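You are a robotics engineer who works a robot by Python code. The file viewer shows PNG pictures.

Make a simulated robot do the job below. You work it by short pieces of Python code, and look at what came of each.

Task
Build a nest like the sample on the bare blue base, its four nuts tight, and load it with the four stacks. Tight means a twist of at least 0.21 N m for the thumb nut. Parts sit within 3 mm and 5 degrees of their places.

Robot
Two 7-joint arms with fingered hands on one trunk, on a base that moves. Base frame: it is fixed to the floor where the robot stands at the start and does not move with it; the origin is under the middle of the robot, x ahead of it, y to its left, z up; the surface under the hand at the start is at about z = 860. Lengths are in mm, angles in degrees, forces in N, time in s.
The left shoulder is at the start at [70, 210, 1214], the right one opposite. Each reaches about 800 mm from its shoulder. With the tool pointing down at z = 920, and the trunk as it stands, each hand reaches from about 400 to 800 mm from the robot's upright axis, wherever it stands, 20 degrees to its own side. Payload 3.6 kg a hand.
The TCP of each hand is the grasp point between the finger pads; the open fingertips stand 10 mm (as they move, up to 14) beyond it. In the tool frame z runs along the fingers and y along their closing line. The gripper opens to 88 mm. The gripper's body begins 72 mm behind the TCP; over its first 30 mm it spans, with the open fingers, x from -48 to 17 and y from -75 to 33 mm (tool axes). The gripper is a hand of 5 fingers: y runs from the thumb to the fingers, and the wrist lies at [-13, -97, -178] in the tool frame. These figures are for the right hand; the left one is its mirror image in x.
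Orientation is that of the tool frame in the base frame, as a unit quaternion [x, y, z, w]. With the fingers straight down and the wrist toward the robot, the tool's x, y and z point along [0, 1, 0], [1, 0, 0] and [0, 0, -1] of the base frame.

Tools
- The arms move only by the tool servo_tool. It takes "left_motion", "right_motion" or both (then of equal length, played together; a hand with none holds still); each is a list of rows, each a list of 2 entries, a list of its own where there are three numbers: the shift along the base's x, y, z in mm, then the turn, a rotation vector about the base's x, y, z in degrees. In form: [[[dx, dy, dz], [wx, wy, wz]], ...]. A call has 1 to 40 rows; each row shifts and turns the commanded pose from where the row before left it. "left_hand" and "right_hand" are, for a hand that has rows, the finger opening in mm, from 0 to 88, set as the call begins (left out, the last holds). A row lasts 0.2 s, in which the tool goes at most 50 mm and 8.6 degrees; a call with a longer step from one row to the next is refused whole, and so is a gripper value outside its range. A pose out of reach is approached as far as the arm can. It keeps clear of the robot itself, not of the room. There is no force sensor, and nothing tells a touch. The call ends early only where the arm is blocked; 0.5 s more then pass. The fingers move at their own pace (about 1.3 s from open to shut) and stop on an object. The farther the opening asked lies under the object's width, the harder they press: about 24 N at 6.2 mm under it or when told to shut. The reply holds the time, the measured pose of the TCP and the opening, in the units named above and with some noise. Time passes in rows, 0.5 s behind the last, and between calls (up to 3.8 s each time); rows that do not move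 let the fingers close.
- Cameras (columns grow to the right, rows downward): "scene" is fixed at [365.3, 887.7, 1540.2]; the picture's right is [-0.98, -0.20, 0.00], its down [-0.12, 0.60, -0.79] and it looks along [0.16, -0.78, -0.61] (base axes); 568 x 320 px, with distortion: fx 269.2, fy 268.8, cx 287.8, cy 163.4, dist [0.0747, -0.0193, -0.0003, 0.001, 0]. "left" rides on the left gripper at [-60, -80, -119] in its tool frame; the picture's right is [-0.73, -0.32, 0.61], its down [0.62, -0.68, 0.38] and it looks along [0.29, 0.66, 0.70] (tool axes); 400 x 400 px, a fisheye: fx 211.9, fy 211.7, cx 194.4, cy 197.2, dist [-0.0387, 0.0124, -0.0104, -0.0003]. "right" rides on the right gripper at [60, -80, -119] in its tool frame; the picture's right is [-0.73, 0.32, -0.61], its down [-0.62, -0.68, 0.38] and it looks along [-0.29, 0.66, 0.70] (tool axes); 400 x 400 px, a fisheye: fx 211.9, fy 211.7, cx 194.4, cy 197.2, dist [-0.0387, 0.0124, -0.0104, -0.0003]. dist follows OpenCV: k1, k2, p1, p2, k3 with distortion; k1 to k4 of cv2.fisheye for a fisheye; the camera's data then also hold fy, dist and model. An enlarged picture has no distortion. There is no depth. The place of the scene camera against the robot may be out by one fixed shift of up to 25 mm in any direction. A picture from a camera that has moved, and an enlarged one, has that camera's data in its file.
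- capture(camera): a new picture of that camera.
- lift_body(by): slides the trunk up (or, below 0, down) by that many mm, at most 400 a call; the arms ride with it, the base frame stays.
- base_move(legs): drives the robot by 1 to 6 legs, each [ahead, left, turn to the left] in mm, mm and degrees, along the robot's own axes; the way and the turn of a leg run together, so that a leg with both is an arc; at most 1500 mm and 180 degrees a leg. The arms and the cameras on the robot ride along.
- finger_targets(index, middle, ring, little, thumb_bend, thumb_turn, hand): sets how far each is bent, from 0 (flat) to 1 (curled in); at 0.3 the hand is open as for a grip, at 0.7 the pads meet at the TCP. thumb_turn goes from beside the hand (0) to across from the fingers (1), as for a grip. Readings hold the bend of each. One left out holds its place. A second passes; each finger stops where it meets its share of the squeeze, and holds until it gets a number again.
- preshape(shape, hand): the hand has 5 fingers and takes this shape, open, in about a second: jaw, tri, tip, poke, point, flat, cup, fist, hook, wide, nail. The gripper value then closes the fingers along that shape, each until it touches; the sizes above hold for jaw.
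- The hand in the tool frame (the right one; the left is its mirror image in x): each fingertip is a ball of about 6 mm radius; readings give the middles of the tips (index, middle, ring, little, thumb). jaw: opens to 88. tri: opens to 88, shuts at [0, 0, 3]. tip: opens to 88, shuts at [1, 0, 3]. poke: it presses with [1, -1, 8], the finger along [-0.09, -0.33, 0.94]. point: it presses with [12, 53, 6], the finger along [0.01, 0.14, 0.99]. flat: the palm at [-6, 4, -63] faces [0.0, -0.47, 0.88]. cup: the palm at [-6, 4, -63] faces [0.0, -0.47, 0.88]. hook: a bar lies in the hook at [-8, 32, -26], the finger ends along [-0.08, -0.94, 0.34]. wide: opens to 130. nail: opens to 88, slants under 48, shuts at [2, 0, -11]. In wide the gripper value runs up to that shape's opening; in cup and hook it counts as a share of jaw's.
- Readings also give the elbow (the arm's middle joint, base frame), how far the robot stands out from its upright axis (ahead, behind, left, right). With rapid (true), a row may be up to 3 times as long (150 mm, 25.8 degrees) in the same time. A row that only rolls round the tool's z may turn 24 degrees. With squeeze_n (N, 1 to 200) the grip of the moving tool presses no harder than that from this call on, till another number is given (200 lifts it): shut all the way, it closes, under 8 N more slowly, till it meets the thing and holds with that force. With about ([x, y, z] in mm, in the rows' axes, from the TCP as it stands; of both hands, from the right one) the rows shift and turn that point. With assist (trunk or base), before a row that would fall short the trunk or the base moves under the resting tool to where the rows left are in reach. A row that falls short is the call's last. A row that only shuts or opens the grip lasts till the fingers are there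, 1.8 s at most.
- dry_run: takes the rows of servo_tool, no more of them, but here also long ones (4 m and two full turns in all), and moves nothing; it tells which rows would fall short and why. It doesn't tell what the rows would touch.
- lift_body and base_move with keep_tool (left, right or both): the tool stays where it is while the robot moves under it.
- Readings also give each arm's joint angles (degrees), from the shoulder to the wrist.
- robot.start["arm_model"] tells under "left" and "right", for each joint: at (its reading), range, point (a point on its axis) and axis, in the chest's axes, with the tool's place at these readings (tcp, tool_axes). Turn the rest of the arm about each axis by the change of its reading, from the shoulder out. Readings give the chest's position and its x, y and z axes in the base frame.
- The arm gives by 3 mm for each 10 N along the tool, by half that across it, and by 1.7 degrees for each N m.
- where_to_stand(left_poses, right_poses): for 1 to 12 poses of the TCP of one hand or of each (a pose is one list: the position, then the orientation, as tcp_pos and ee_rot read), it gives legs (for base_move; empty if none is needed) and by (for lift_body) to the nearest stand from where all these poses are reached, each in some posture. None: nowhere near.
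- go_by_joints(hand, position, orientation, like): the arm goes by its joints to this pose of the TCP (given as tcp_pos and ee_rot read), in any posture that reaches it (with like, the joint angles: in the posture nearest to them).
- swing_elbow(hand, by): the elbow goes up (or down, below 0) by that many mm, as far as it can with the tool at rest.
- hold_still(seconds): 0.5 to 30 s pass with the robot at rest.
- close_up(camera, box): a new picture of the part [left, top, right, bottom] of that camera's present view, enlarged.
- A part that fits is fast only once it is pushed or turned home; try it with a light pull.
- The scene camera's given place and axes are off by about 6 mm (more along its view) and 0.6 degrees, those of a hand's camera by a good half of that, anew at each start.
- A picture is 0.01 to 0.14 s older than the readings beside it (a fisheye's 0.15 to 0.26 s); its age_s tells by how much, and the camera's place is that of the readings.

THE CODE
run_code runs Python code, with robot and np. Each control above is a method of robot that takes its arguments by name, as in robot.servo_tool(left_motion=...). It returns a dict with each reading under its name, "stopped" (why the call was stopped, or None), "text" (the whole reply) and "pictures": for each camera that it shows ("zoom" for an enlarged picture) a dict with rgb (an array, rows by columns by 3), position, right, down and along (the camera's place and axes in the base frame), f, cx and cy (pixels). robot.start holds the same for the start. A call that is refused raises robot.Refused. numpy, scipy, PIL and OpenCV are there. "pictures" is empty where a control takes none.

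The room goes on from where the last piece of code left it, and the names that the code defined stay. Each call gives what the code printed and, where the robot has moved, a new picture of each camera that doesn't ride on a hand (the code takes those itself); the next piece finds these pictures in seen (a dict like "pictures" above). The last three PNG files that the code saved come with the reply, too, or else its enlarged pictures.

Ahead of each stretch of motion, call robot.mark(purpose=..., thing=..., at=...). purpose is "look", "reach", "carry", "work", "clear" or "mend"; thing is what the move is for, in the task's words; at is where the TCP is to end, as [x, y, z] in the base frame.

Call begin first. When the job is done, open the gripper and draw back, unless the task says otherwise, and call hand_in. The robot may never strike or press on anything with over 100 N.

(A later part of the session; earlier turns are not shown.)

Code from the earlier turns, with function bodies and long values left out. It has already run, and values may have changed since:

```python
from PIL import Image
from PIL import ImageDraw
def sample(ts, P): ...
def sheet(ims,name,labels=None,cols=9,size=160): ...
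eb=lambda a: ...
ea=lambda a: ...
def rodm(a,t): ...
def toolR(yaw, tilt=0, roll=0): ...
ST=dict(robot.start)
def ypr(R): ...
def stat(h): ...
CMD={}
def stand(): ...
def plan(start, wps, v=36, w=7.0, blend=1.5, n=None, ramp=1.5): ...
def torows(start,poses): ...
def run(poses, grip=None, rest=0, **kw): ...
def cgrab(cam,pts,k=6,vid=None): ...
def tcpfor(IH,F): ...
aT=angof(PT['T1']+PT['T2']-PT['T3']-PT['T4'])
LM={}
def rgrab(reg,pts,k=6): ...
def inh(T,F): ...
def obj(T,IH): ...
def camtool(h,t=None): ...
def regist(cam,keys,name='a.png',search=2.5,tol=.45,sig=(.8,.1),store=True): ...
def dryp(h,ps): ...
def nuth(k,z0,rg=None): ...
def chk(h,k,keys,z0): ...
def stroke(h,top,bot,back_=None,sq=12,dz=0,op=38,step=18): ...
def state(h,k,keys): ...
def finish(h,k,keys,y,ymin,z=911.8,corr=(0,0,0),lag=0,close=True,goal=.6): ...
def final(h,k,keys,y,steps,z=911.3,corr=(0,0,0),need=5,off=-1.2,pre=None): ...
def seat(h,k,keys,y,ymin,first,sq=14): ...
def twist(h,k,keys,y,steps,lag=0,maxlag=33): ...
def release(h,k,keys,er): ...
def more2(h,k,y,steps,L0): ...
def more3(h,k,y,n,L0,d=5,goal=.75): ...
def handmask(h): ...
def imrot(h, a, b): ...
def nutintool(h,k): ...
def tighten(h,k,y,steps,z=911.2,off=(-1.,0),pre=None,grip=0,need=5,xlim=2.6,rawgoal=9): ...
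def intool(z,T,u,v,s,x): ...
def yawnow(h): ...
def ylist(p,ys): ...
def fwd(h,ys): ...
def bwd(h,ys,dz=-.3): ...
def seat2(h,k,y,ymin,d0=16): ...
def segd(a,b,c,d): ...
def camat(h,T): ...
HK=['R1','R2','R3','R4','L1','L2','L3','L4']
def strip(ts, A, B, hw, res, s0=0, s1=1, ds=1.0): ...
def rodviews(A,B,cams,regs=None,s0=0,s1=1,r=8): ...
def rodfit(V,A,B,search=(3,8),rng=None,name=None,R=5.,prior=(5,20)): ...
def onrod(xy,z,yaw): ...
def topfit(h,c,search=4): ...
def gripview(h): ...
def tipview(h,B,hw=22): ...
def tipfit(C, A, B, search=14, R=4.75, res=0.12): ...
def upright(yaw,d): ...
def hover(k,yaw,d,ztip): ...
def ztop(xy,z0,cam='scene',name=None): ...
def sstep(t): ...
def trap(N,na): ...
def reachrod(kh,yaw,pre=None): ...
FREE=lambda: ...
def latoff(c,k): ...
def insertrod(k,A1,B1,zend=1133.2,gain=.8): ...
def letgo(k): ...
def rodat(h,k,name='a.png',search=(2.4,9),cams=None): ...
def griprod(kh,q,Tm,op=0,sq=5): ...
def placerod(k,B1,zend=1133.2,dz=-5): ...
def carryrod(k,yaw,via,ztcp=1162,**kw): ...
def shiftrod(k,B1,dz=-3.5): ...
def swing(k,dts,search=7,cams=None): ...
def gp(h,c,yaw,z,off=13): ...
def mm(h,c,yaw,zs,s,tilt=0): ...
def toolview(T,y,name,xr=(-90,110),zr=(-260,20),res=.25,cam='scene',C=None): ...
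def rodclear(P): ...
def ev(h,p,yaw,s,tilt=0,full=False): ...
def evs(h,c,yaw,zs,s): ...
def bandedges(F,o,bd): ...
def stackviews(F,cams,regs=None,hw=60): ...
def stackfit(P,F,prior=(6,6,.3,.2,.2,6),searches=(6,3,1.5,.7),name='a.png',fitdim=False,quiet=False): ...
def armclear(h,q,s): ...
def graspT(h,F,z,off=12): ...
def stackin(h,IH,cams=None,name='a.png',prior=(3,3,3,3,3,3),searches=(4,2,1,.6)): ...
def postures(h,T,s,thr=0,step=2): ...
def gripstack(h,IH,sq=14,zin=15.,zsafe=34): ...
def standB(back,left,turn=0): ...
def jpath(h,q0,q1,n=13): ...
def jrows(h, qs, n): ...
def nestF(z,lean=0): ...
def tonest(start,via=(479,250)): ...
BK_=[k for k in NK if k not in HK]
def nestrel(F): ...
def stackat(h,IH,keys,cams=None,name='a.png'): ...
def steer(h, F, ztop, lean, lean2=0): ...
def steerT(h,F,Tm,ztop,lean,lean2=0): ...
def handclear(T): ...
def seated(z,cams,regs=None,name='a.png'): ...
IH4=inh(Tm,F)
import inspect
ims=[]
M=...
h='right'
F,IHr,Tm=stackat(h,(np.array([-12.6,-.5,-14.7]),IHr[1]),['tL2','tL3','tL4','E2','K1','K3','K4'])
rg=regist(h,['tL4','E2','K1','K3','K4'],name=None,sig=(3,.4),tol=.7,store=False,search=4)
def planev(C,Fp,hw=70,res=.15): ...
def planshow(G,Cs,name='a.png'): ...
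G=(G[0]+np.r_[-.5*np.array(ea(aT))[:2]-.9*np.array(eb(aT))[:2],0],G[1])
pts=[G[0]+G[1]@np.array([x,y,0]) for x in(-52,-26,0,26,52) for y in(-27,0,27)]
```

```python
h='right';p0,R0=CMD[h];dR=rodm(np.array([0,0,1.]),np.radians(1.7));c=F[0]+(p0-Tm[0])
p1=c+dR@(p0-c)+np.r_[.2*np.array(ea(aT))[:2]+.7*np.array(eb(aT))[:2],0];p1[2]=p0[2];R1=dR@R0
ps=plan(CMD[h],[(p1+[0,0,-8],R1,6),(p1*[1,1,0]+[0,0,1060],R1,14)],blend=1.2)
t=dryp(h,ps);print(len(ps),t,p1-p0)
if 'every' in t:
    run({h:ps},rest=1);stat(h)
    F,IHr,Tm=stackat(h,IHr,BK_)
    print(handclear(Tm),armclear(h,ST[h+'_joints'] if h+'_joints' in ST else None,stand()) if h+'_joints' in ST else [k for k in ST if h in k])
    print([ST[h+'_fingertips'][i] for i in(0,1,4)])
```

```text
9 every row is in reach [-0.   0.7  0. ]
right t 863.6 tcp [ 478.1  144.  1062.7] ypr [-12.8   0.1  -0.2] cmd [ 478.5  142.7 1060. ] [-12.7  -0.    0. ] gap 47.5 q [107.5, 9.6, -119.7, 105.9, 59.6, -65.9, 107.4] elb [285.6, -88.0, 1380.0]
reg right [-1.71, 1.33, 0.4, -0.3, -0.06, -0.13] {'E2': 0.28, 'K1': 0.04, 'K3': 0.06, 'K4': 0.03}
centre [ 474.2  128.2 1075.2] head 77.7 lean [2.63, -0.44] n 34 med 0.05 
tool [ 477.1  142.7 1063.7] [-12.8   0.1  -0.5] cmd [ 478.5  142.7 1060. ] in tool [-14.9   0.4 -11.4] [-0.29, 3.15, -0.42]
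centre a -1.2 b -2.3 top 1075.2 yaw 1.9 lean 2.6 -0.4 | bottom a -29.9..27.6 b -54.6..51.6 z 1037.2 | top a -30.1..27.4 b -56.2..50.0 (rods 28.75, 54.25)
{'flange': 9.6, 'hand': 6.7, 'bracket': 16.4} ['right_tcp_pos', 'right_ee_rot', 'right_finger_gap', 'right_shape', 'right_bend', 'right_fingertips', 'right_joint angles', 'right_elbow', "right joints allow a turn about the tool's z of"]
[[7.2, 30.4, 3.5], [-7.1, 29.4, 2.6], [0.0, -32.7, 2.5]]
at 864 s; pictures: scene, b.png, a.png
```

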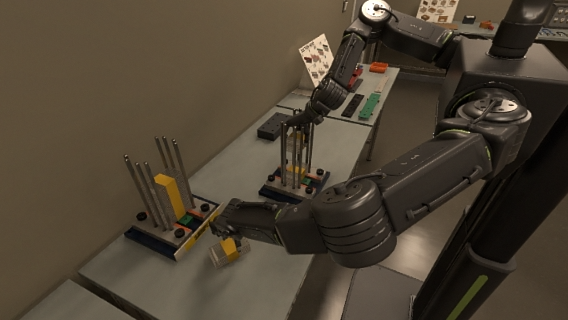

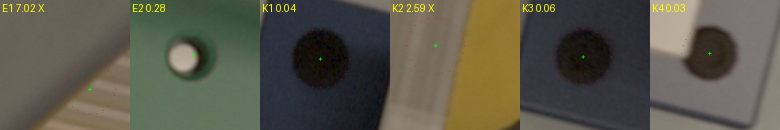

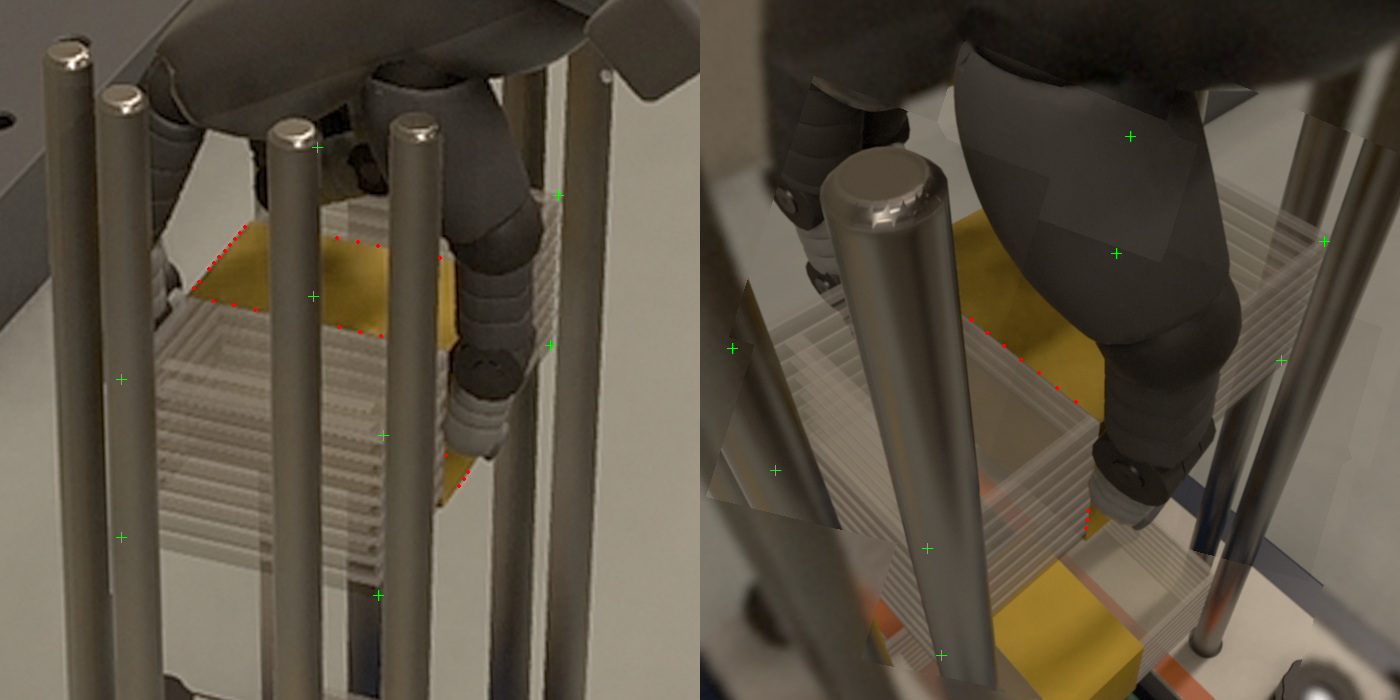

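```python
h='right';p0,R0=CMD[h];dR=rodm(np.array([0,0,1.]),np.radians(-1.1));c=F[0]+(p0-Tm[0])
p1=c+dR@(p0-c)+np.r_[.9*np.array(ea(aT))[:2]+1.4*np.array(eb(aT))[:2],0];p1[2]=p0[2];R1=dR@R0
ps=plan(CMD[h],[(p1+[0,0,-8],R1,8),(p1*[1,1,0]+[0,0,966],R1,14),(p1*[1,1,0]+[0,0,954],R1,5)],blend=1.2)
t=dryp(h,ps);print(len(ps),t,p1-p0)
print(armclear(h,ST['right_joint angles'],stand()))
s=stand()
if 'every' in t:
    run({h:ps},rest=1);stat(h)
    F,IHr,Tm=stackat(h,IHr,BK_)
    print(handclear(Tm),armclear(h,ST['right_joint angles'],stand()))
    print([ST[h+'_fingertips'][i] for i in(0,1,4)])
```

```text
11 every row is in reach [1.5 1.1 0. ]
{'wrist': np.float64(78.97034592465229), 'fore': np.float64(78.12303087705011), 'upper': np.float64(261.04155634526177), 'cam': np.float64(43.451927420918494)}
right t 866.3 tcp [480.  144.3 955.2] ypr [-14.    0.   -0.3] cmd [480.  143.8 954. ] [-13.8  -0.    0. ] gap 45.1 q [88.9, 7.8, -120.6, 96.9, 43.8, -67.1, 110.1] elb [298.1, -81.1, 1284.5]
reg right [-0.36, -0.28, -1.25, -0.15, -0.08, 0.06] {'E2': 0.11, 'K1': 0.04, 'K3': 0.05, 'K4': 0.01}
centre [476.  133.1 970.1] head 75.5 lean [0.83, -0.59] n 33 med 0.06 
tool [480.1 143.7 954.9] [-13.9   0.2  -0.4] cmd [480.  143.8 954. ] in tool [-11.4  -1.4 -15.1] [-0.43, 1.26, 0.58]
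centre a -0.6 b 2.4 top 970.1 yaw -0.2 lean 0.8 -0.6 | bottom a -27.6..26.7 b -49.8..55.0 z 933.6 | top a -28.0..26.4 b -50.3..54.5 (rods 28.75, 54.25)
{'flange': 9.7, 'hand': 9.3, 'bracket': 12.4} {'wrist': np.float64(22.233673770156287), 'fore': np.float64(22.781781619846214), 'upper': np.float64(188.90151652460753), 'cam': np.float64(31.14695789352742)}
[[7.4, 29.5, 3.2], [-6.9, 29.0, 2.8], [0.6, -30.3, 2.9]]
at 866 s; pictures: scene, b.png, a.png
```

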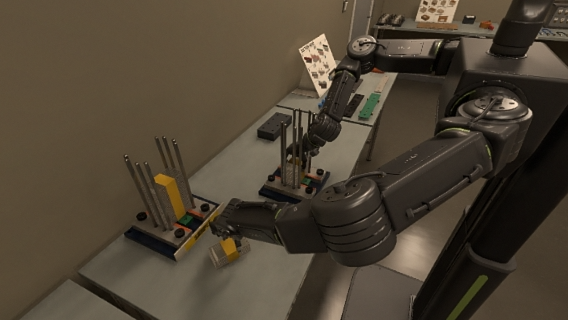

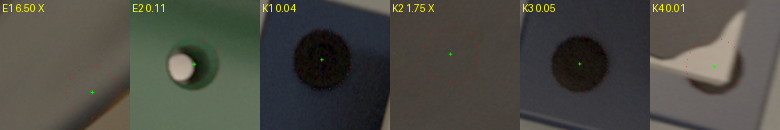

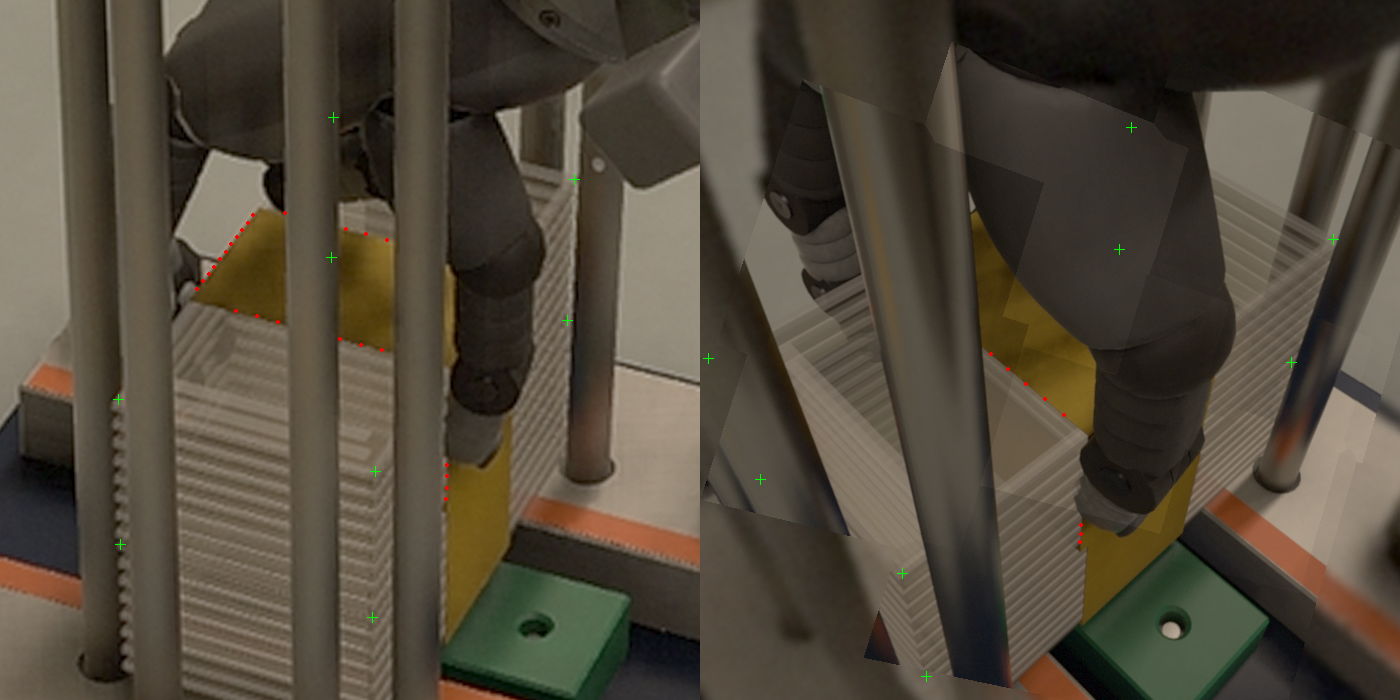

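```python
h='right';robot.mark(purpose='clear',thing='second stack',at=[400.,-170.,1100.])
run({h:[CMD[h]]*3},{h:76});stat(h)
F2=seated(969,['scene'])
p0,R0=CMD[h]
psR=plan(CMD[h],[(p0+[0,0,20],R0,10),(p0*[1,1,0]+[0,0,1185],R0,22),(np.array([425,-50,1195.]),toolR(2),30),(np.array([400,-190,1100.]),toolR(10),32)],blend=1.3)
print(len(psR),dryp(h,psR));print([np.round(p[0]).tolist() for p in psR])
```

```text
right t 868.1 tcp [480.1 144.3 955.2] ypr [-14.    0.   -0.3] cmd [480.  143.8 954. ] [-13.8  -0.    0. ] gap 76.8 q [88.9, 7.8, -120.6, 96.9, 43.7, -67.1, 110.1] elb [298.1, -81.1, 1284.5]
centre [476.3 131.9 968.8] head 75.6 lean [0.35, 0.07] n 27 med 0.08 
centre a -0.2 b 1.1 top 968.8 yaw -0.2 lean 0.4 0.1 | bottom a -27.4..26.9 b -51.2..53.6 z 933.0 | top a -27.4..27.0 b -51.4..53.4 (rods 28.75, 54.25)
25 every row is in reach
[[480.0, 144.0, 958.0], [480.0, 144.0, 967.0], [480.0, 144.0, 982.0], [480.0, 144.0, 1004.0], [480.0, 144.0, 1026.0], [480.0, 144.0, 1047.0], [480.0, 144.0, 1069.0], [480.0, 144.0, 1091.0], [480.0, 144.0, 1113.0], [480.0, 144.0, 1135.0], [480.0, 144.0, 1157.0], [479.0, 142.0, 1178.0], [474.0, 123.0, 1186.0], [466.0, 94.0, 1188.0], [458.0, 65.0, 1189.0], [449.0, 36.0, 1191.0], [441.0, 7.0, 1192.0], [433.0, -21.0, 1194.0], [426.0, -50.0, 1191.0], [420.0, -76.0, 1177.0], [416.0, -102.0, 1159.0], [411.0, -129.0, 1142.0], [406.0, -155.0, 1124.0], [402.0, -180.0, 1107.0], [400.0, -190.0, 1100.0]]
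at 868 s; pictures: scene, a.png
```

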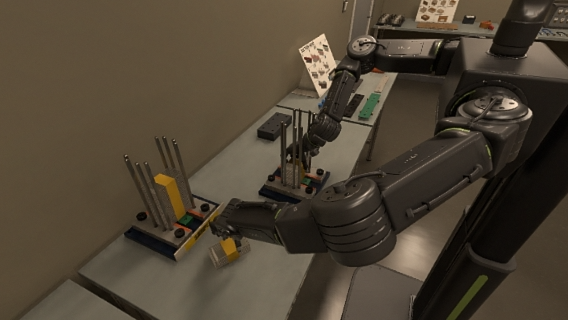

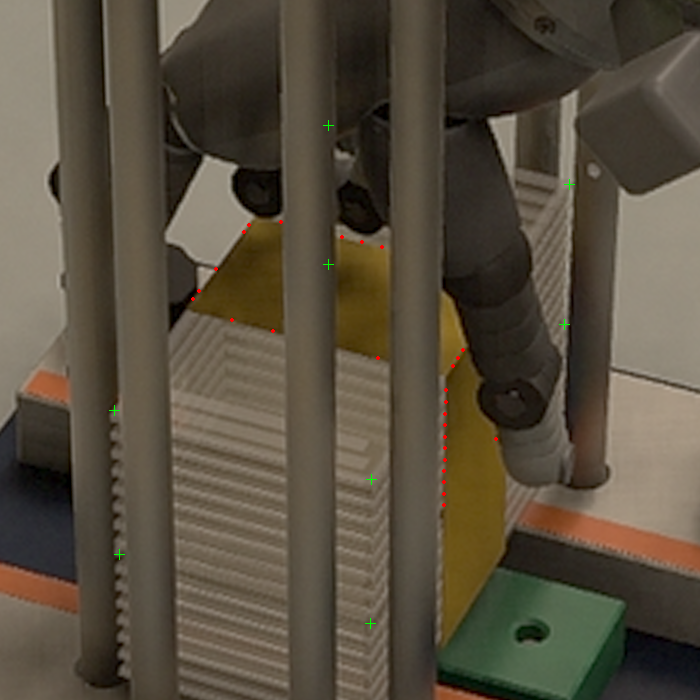

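```python
run({'right':psR},rest=0);stat('right')
h='left'
Tm=camtool(h);F4=obj(Tm,IH4);P=stackviews(F4,['scene','left'],hw=70);F4,_=stackfit(P,F4,(2,2,2,.1,.1,2),(3,1.5,.7),name='a.png');I4=inh(Tm,F4);print(I4[0],IH4[0],I4[1][1,0],IH4[1][1,0])
sheet([ztop(LM[k][0],1147) for k in HK],'b.png',HK,cols=8)
```

```text
right t 874.4 tcp [ 399.3 -189.8 1102.8] ypr [10.   0.1  0.1] cmd [ 400. -190. 1100.] [10. -0.  0.] gap 76.8 q [107.4, 77.0, -114.3, 113.6, 80.3, -45.6, 17.1] elb [26.1, -302.4, 1321.1]
centre [613.  460.2 894.4] head 45.9 lean [-0.02, -0.04] n 111 med 0.05 
[13.1 -0.4 28.9] [12.9  0.5 28.8] -0.001274119608747539 -0.002810680406281384
at 874 s; pictures: scene, a.png, b.png
```

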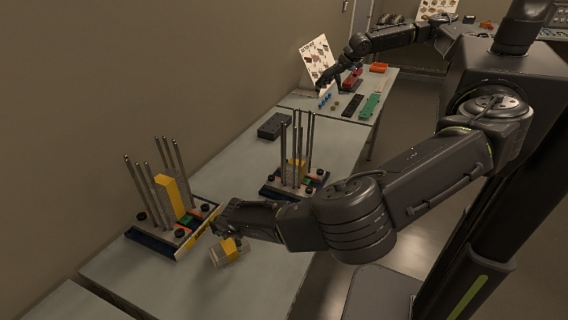

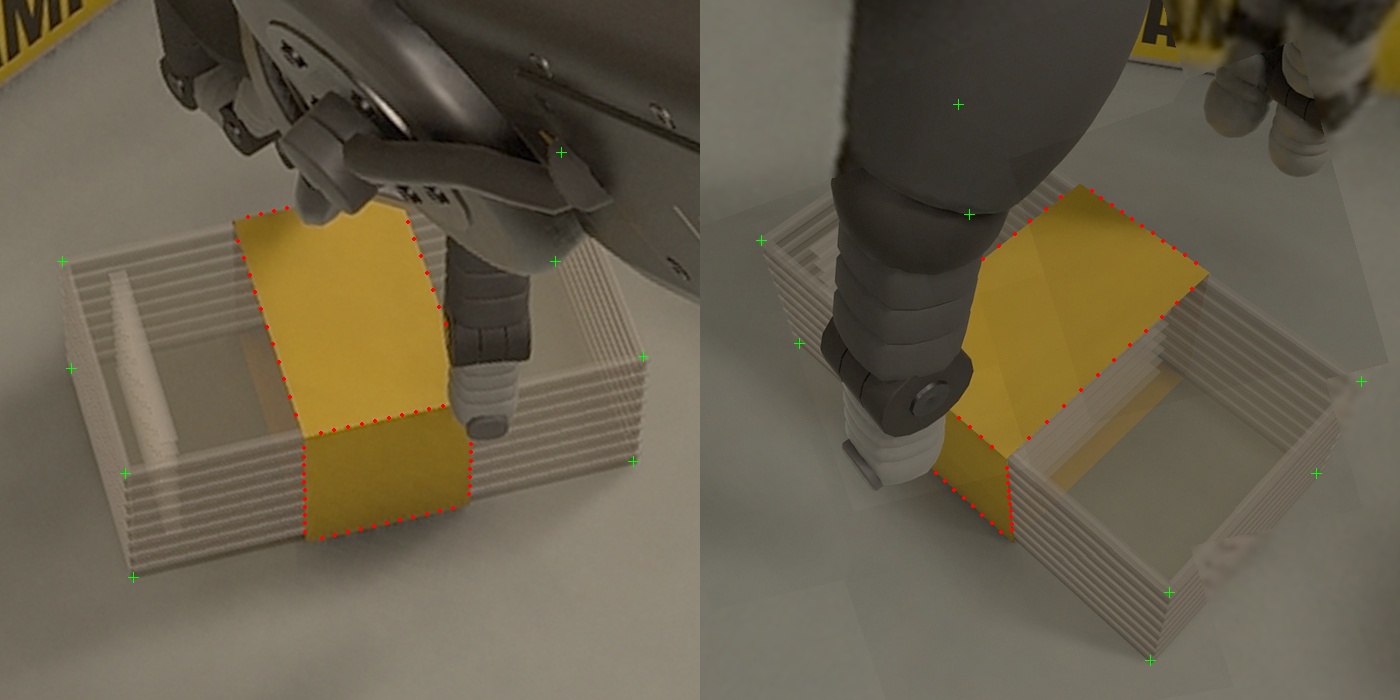

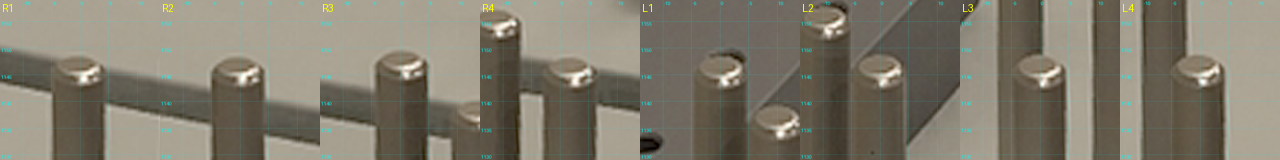

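```python
h='left';robot.mark(purpose='reach',thing='third stack',at=[604.,452.,881.])
gripstack(h,((I4[0]+IH4[0])/2,I4[1]),sq=13);stat(h)
IHl,Fl=stackin(h,(np.array([12.,0,-15.]),np.diag([1,-1,-1.])),cams=['scene','left'])
p0,R0=CMD[h];Tt=tcpfor(IHl,nestF(1194,0));Rt=toolR(-14.25);print(Tt[0],ypr(Tt[1]))
ps=plan(CMD[h],[(p0+[0,0,30],R0,12),(np.array([560,350,1205.]),toolR(-34),30),(np.array([Tt[0][0],Tt[0][1],1205.]),Rt,28),(Tt[0],Rt,12)],blend=1.6)
print(len(ps),dryp(h,ps));print([np.round(p[0]).tolist() for p in ps])
print(robot.dry_run(left_motion=torows(CMD[h],ps+plan(ps[-1],[(Tt[0]*[1,1,0]+[0,0,990],Rt,30)])))['text'])
```

```text
move [  0.7   0.7 -43.9] 0.07
gap 50.5 [[-7.8, 28.9, 2.8], [7.5, 29.8, 2.6], [-0.2, -32.2, 3.4]]
left t 877.6 tcp [605.2 452.3 882.7] ypr [-44.1   0.1  -0. ] cmd [605.  452.6 882.1] [-44.1  -0.    0. ] gap 50.5 q [70.4, 58.6, -108.8, 72.0, 120.3, -19.3, -40.7] elb [324.1, 616.4, 1238.0]
centre [610.9 462.9 896.3] head 45.3 lean [-0.16, -0.28] n 58 med 0.05 
in tool [ 10.7  -3.5 -14.3] turn (tool xyz) [-0.2, -0.01, 0.53]
[ 477.1  119.7 1179.6] [-13.7  -0.2   0. ]
26 every row is in reach
[[605.0, 453.0, 886.0], [605.0, 453.0, 896.0], [605.0, 452.0, 909.0], [602.0, 446.0, 930.0], [598.0, 437.0, 957.0], [594.0, 427.0, 984.0], [590.0, 418.0, 1011.0], [586.0, 408.0, 1039.0], [581.0, 399.0, 1066.0], [577.0, 389.0, 1093.0], [573.0, 379.0, 1121.0], [569.0, 370.0, 1148.0], [565.0, 360.0, 1176.0], [559.0, 348.0, 1198.0], [551.0, 326.0, 1205.0], [542.0, 300.0, 1205.0], [533.0, 275.0, 1205.0], [524.0, 249.0, 1205.0], [514.0, 223.0, 1205.0], [505.0, 197.0, 1205.0], [496.0, 172.0, 1205.0], [487.0, 146.0, 1205.0], [479.0, 126.0, 1202.0], [477.0, 120.0, 1194.0], [477.0, 120.0, 1183.0], [477.0, 120.0, 1180.0]]
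every row is in reach
left fingertips at the last pose, as now bent (base frame): [[504.0, 106.0, 986.0], [509.0, 120.0, 986.0], [477.0, 142.0, 1039.0], [478.0, 151.0, 1044.0], [446.0, 128.0, 986.0]]
at 878 s; pictures: scene, a.png
```

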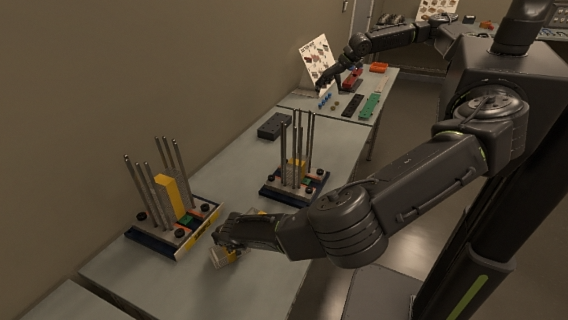

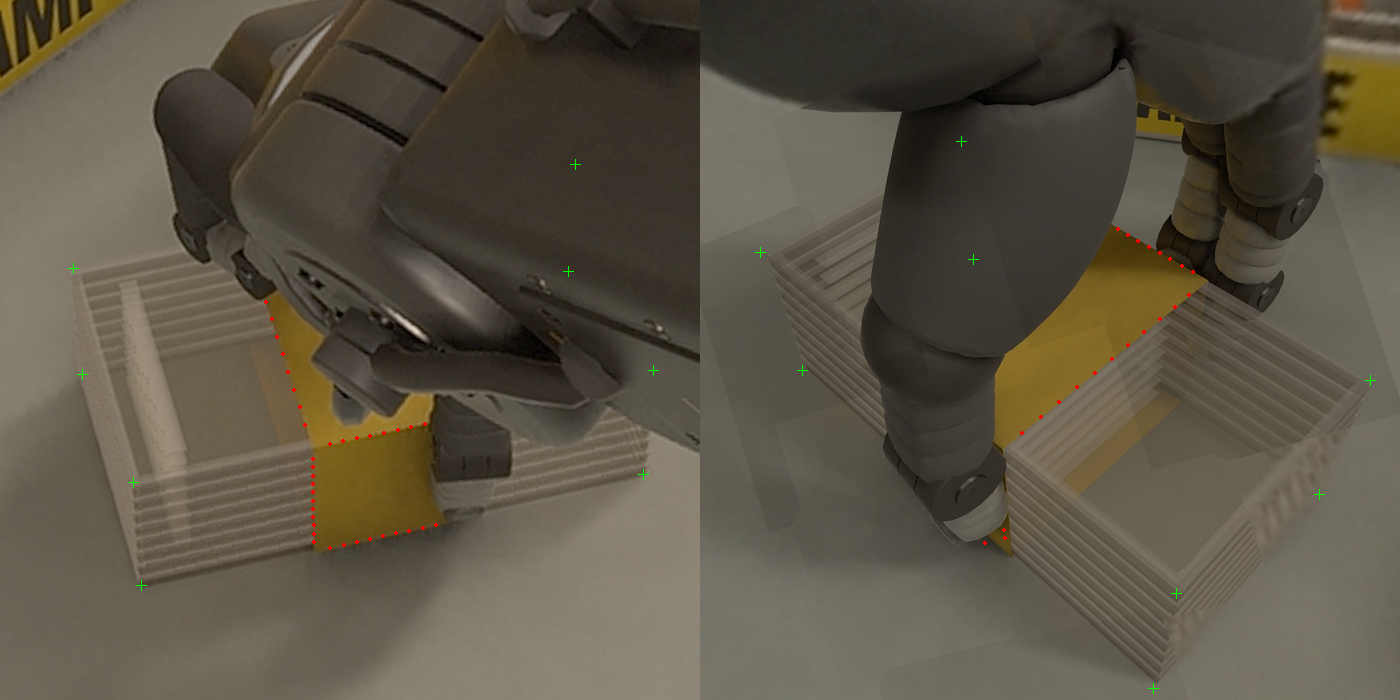

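```python
robot.mark(purpose='carry',thing='third stack into the nest',at=[float(Tt[0][0]),float(Tt[0][1]),990.])
run({h:ps},rest=1);stat(h)
F,IHl,Tm=stackat(h,IHl,['tR2','tL4']+BK_)
print(handclear(Tm));print([ST[h+'_fingertips'][i] for i in(0,1,4)])
```

```text
left t 883.6 tcp [ 478.9  117.5 1179.7] ypr [-14.2   0.3   0. ] cmd [ 477.1  119.7 1179.6] [-14.2  -0.    0. ] gap 48.8 q [120.6, 20.8, -113.6, 111.0, 73.8, -68.0, 94.1] elb [373.9, 436.9, 1443.9]
reg left [-1.75, -1.87, 0.19, 0.05, -0.14, 0.06] {'tR2': 0.17, 'tL4': 0.26, 'E2': 0.32, 'K2': 0.11, 'K3': 0.28, 'K4': 0.05}
centre [ 479.4  128.9 1191.2] head 74.8 lean [-1.66, -0.19] n 77 med 0.05 
tool [ 476.4  116.3 1179.9] [-14.2   0.3   0.1] cmd [ 477.1  119.7 1179.6] in tool [ 12.9  -0.2 -11.3] [0.16, -1.79, 1.01]
centre a 3.6 b -1.7 top 1191.2 yaw -1.0 lean -1.7 -0.2 | bottom a -24.3..31.5 b -55.0..50.5 z 1154.1 | top a -24.4..31.4 b -54.0..51.5 (rods 28.75, 54.25)
{'flange': 8.9, 'hand': 9.0, 'bracket': 9.8}
[[-7.8, 28.9, 2.8], [7.5, 28.7, 3.0], [1.1, -33.0, 1.8]]
at 884 s; pictures: scene, b.png, a.png
```

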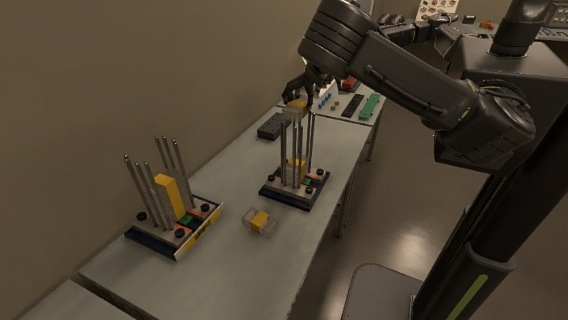

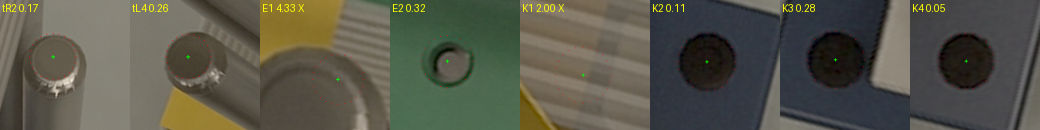

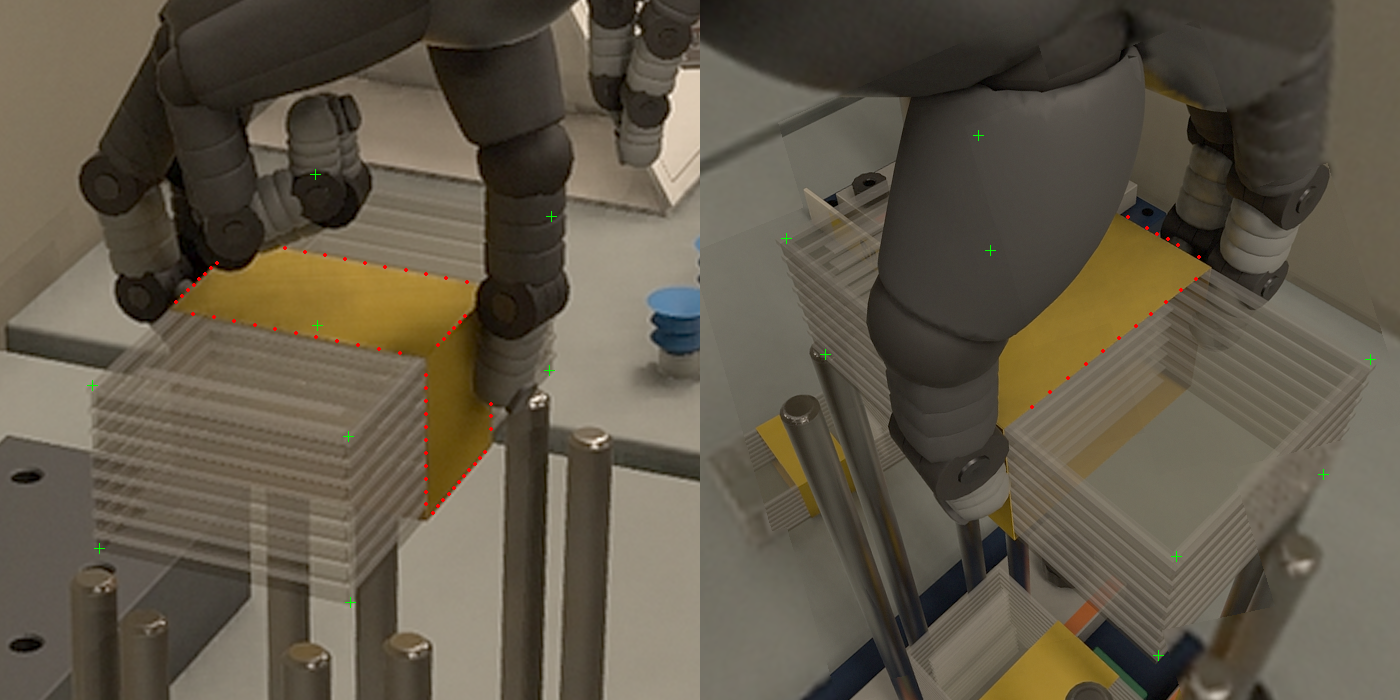

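```python
def corr(h,F,Tm,da,db,dyaw):
    p0,R0=CMD[h];dR=rodm(np.array([0,0,1.]),np.radians(dyaw));c=F[0]+(p0-Tm[0])
    p1=c+dR@(p0-c)+np.r_[da*np.array(ea(aT))[:2]+db*np.array(eb(aT))[:2],0];p1[2]=p0[2];return p1,dR@R0
p1,R1=corr(h,F,Tm,-3.6,2.0,.8)
ps=plan(CMD[h],[(p1+[0,0,-3],R1,4)],blend=.6)
run({h:ps},rest=1);stat(h)
F,IHl,Tm=stackat(h,IHl,['tR2','tL4']+BK_)
print(handclear(Tm));print([ST[h+'_fingertips'][i] for i in(0,1,4)])
```

```text
left t 885.1 tcp [ 475.1  121.9 1176. ] ypr [-13.6   0.1  -0.1] cmd [ 474.3  122.5 1176.6] [-13.5  -0.    0. ] gap 49.1 q [120.5, 21.4, -113.8, 112.3, 73.3, -68.4, 95.3] elb [369.5, 438.6, 1442.8]
reg left [0.25, -1.05, 0.6, 0.03, -0.1, -0.03] {'tL4': 0.01, 'E2': 0.17, 'K2': 0.05, 'K3': 0.01, 'K4': 0.09}
centre [ 476.   133.8 1187.8] head 75.4 lean [-1.63, 0.06] n 81 med 0.05 
tool [ 474.   121.4 1176.1] [-13.8   0.2   0. ] cmd [ 474.3  122.5 1176.6] in tool [ 12.5  -1.  -11.8] [0.26, -1.63, 0.81]
centre a -1.1 b 2.3 top 1187.8 yaw -0.3 lean -1.6 0.1 | bottom a -28.4..26.2 b -50.7..54.2 z 1150.8 | top a -28.3..26.2 b -49.7..55.2 (rods 28.75, 54.25)
{'flange': 7.8, 'hand': 5.5, 'bracket': 14.8}
[[-7.8, 28.9, 2.8], [7.5, 28.7, 3.0], [0.3, -33.1, 3.3]]
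at 885 s; pictures: scene, b.png, a.png
```

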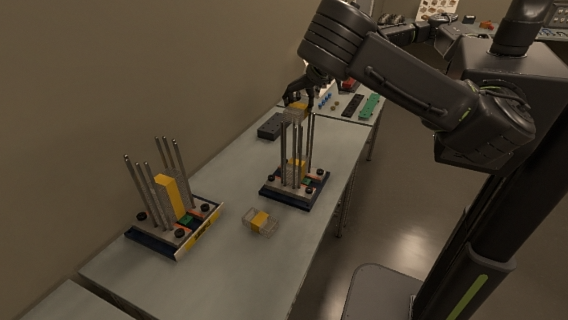

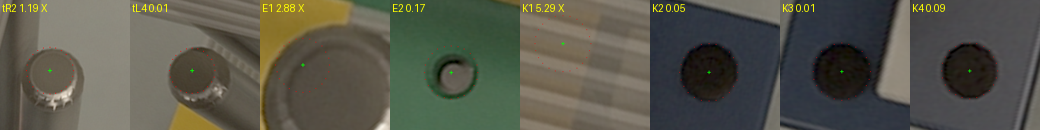

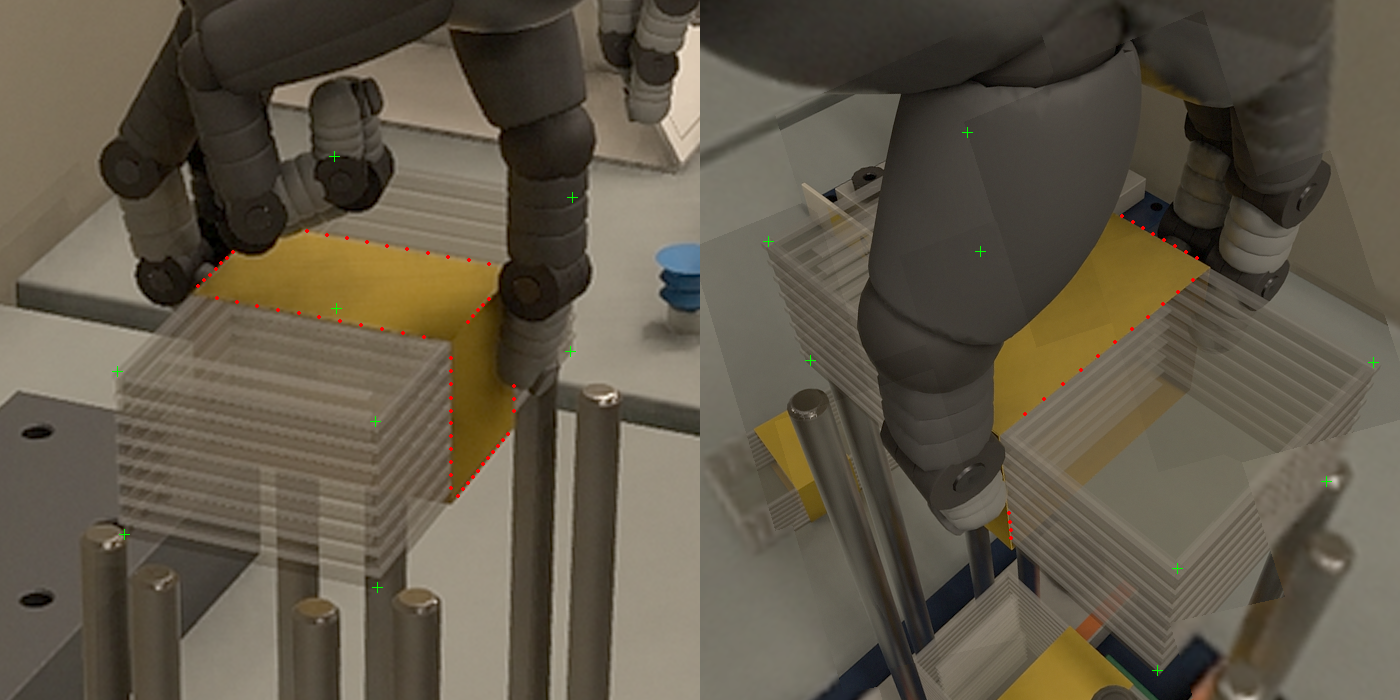

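```python
p1,R1=corr(h,F,Tm,.9,-1.8,0)
ps=plan(CMD[h],[(p1+[0,0,-1],R1,2),(p1+[0,0,-24],R1,8)],blend=.6);print(len(ps),[np.round(p[0],1).tolist() for p in ps])
run({h:ps},rest=1);stat(h)
F,IHl,Tm=stackat(h,IHl,['tR2','tL4']+BK_)
print(handclear(Tm));print([ST[h+'_fingertips'][i] for i in(0,1,4)])
```

```text
5 [[474.5, 121.4, 1176.1], [474.7, 120.5, 1172.3], [474.7, 120.5, 1165.0], [474.7, 120.5, 1157.6], [474.7, 120.5, 1152.6]]
left t 886.6 tcp [ 475.8  121.9 1151.8] ypr [-13.6  -0.    0. ] cmd [ 474.7  120.5 1152.6] [-13.5  -0.    0. ] gap 49.1 q [118.8, 20.3, -116.2, 112.6, 70.1, -66.8, 98.2] elb [381.3, 431.8, 1434.8]
reg left [0.33, 0.15, 2.86, 0.04, 0.03, 0.1] {'tL4': 0.03, 'E2': 0.28, 'K2': 0.05, 'K3': 0.05, 'K4': 0.02}
centre [ 476.   133.5 1164. ] head 75.8 lean [-1.74, -0.19] n 72 med 0.07 
tool [ 474.8  120.7 1152.8] [-13.7   0.1   0. ] cmd [ 474.7  120.5 1152.6] in tool [ 12.8  -1.9 -11.2] [-0.04, -1.76, 0.5]
centre a -0.9 b 2.0 top 1164.0 yaw 0.0 lean -1.7 -0.2 | bottom a -27.8..26.2 b -50.9..53.7 z 1126.9 | top a -27.9..26.1 b -49.8..54.8 (rods 28.75, 54.25)
{'flange': 8.2, 'hand': 5.6, 'bracket': 13.6}
[[-7.8, 28.9, 2.8], [7.5, 28.7, 3.0], [0.3, -33.1, 3.3]]
at 887 s; pictures: scene, b.png, a.png
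```

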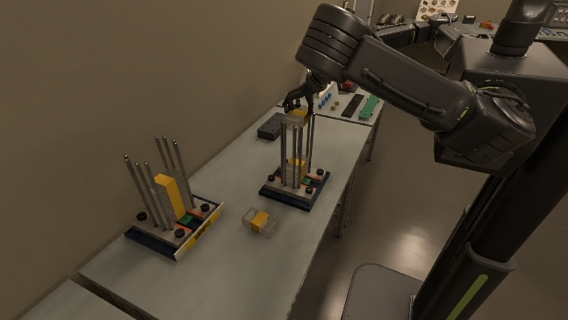

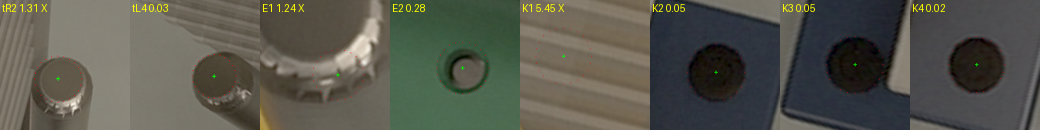

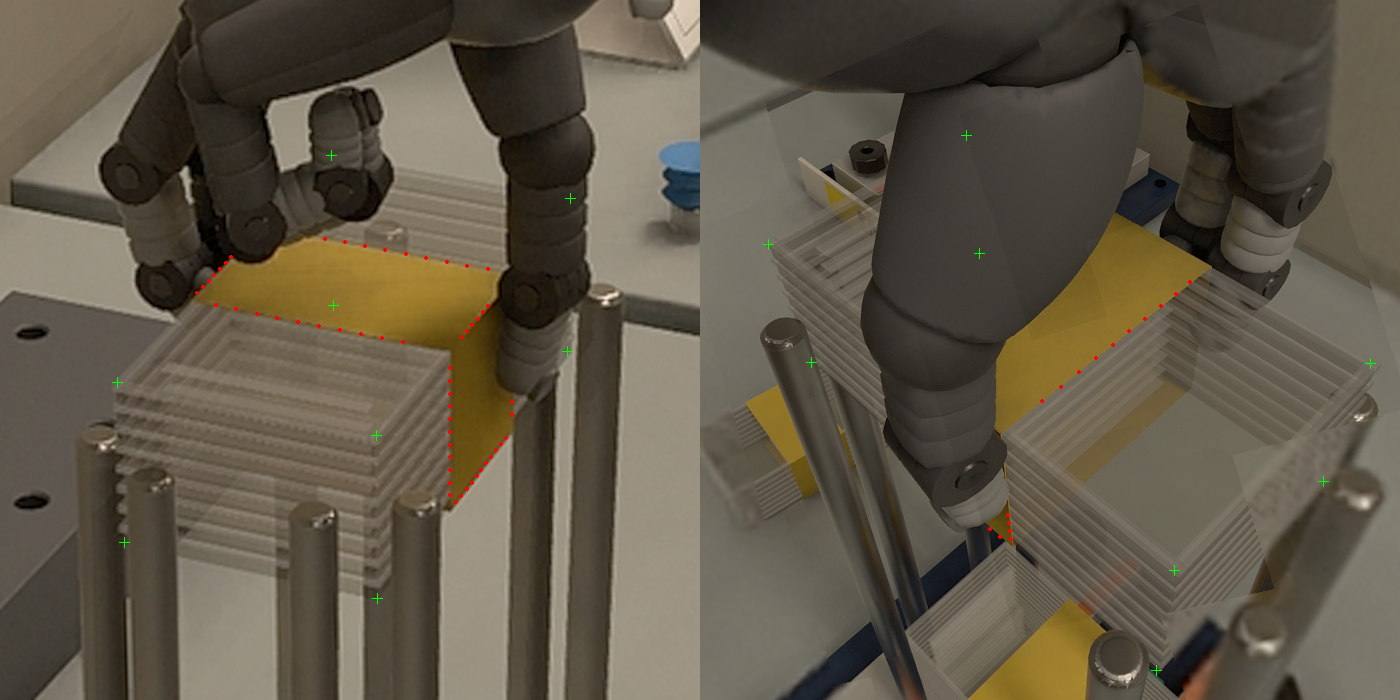

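```python
p1,R1=corr(h,F,Tm,.7,-1.7,0)
ps=plan(CMD[h],[(p1+[0,0,-6],R1,6),(p1*[1,1,0]+[0,0,1020],R1,14)],blend=1.2);t=dryp(h,ps);print(len(ps),t)
if 'every' in t:
    run({h:ps},rest=1);stat(h)
    F,IHl,Tm=stackat(h,IHl,BK_)
    print(handclear(Tm),armclear(h,ST['left_joint angles'],stand()));print([ST[h+'_fingertips'][i] for i in(0,1,4)])
```

```text
12 every row is in reach
left t 889.3 tcp [ 476.1  118.6 1018.9] ypr [-13.6  -0.    0. ] cmd [ 474.9  118.7 1020. ] [-13.5  -0.    0. ] gap 47.1 q [102.9, 15.2, -124.8, 108.5, 50.2, -63.1, 110.7] elb [405.7, 401.7, 1357.4]
reg left [-0.19, 0.09, 0.69, -0.25, 0.22, -0.05] {'E2': 0.16, 'K2': 0.05, 'K3': 0.03, 'K4': 0.04}
centre [ 476.6  130.5 1031.6] head 76.8 lean [-2.74, -0.16] n 53 med 0.07 
tool [ 475.7  118.8 1019.5] [-13.7  -0.   -0.2] cmd [ 474.9  118.7 1020. ] in tool [ 11.5  -1.9 -12.2] [-0.18, -2.51, -0.5]
centre a 0.4 b -1.2 top 1031.6 yaw 1.0 lean -2.7 -0.2 | bottom a -27.4..28.4 b -54.7..50.7 z 993.6 | top a -27.5..28.3 b -53.1..52.3 (rods 28.75, 54.25)
{'flange': 9.1, 'hand': 6.7, 'bracket': 11.6} {'wrist': np.float64(46.8463857075854), 'fore': np.float64(48.19278289836355), 'upper': np.float64(237.5874565347632), 'cam': np.float64(28.06444286320783)}
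[[-6.2, 28.0, 3.0], [6.6, 28.1, 2.6], [-0.8, -31.6, 3.2]]
at 889 s; pictures: scene, b.png, a.png
```

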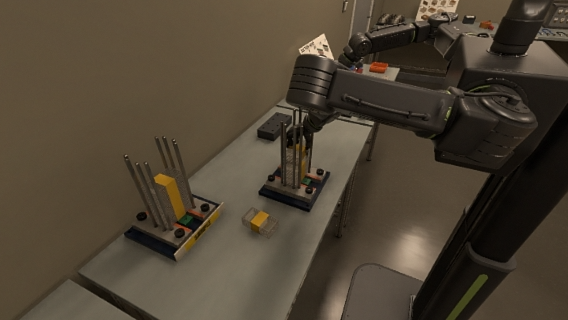

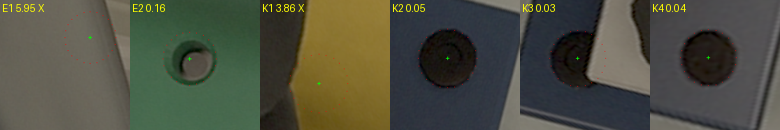

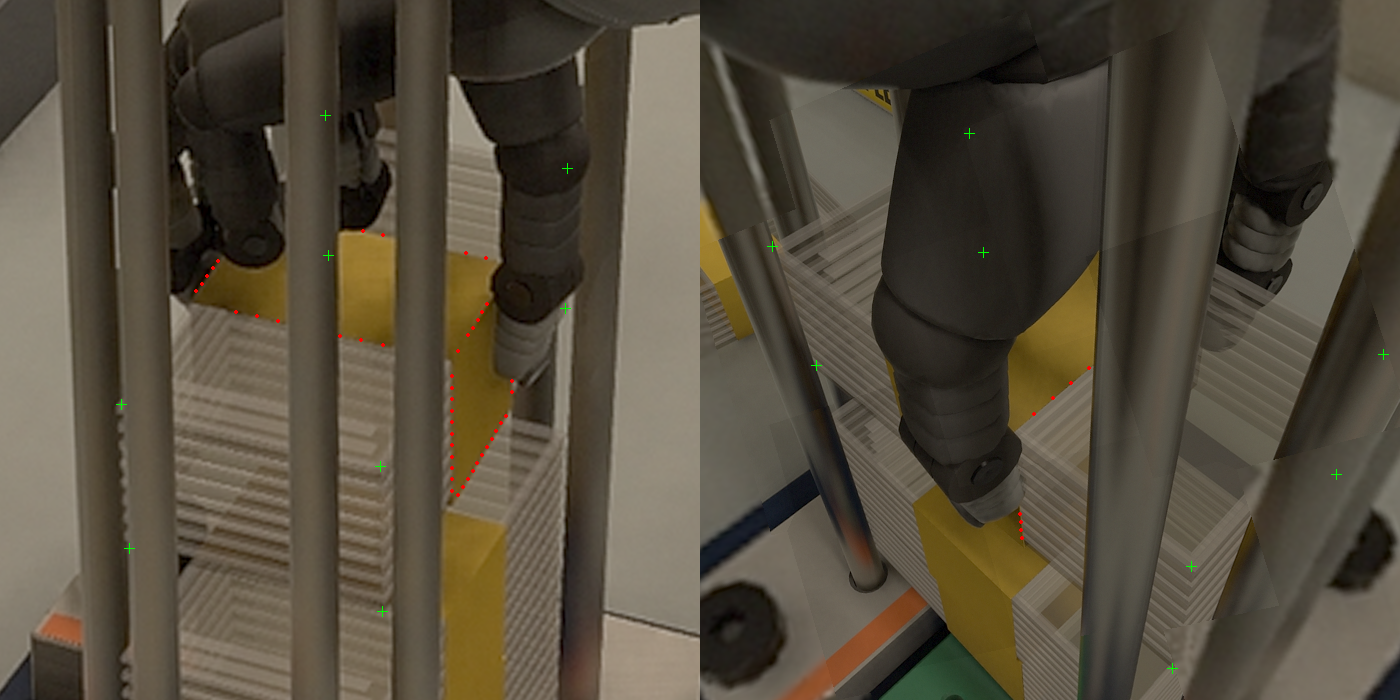

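```python
p1,R1=corr(h,F,Tm,-.4,.4,-.6)
ps=plan(CMD[h],[(p1+[0,0,-18],R1,9),(p1+[0,0,-28.5],R1,5)],blend=1.);run({h:ps},rest=0);stat(h)
F,IHl,Tm=stackat(h,IHl,BK_)
if abs(F[0][2]-1005)<2.5:
    robot.mark(purpose='clear',thing='third stack',at=[float(p1[0]),float(p1[1]),1185.])
    run({h:[CMD[h]]*3},{h:76});stat(h);F3=seated(1004.8,['scene'],name='c.png')
```

```text
left t 890.8 tcp [475.7 118.9 993.1] ypr [-14.2   0.2   0.1] cmd [474.5 119.2 991.5] [-14.1  -0.    0. ] gap 42.1 q [99.0, 14.5, -125.9, 106.4, 46.2, -62.4, 111.7] elb [405.5, 397.5, 1335.7]
reg left [0.73, -1.43, 0.55, 0.06, 0.17, -0.05] {'E2': 0.07, 'K2': 0.03, 'K4': 0.04}
centre [ 475.3  129.9 1004.9] head 75.7 lean [-0.05, 0.02] n 43 med 0.06 
tool [474.9 117.7 993. ] [-14.3  -0.    0.2] cmd [474.5 119.2 991.5] in tool [ 11.9  -2.6 -11.9] [-0.01, -0.27, 0.01]
centre a -0.7 b -1.2 top 1004.9 yaw -0.0 lean -0.1 0.0 | bottom a -27.8..26.3 b -53.5..51.1 z 969.4 | top a -27.8..26.3 b -53.5..51.1 (rods 28.75, 54.25)
left t 892.7 tcp [474.9 120.4 990.5] ypr [-14.2   0.1   0.1] cmd [474.5 119.2 991.5] [-14.1  -0.    0. ] gap 76.2 q [98.8, 14.5, -126.0, 106.4, 46.0, -62.4, 111.9] elb [404.9, 396.8, 1337.2]
centre [ 475.1  130.5 1005.3] head 75.6 lean [0.29, -0.08] n 41 med 0.06 
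centre a -1.0 b -0.6 top 1005.3 yaw -0.2 lean 0.3 -0.1 | bottom a -28.2..26.2 b -52.9..51.9 z 969.5 | top a -28.2..26.1 b -53.1..51.7 (rods 28.75, 54.25)
at 893 s; pictures: scene, b.png, a.png, c.png
```

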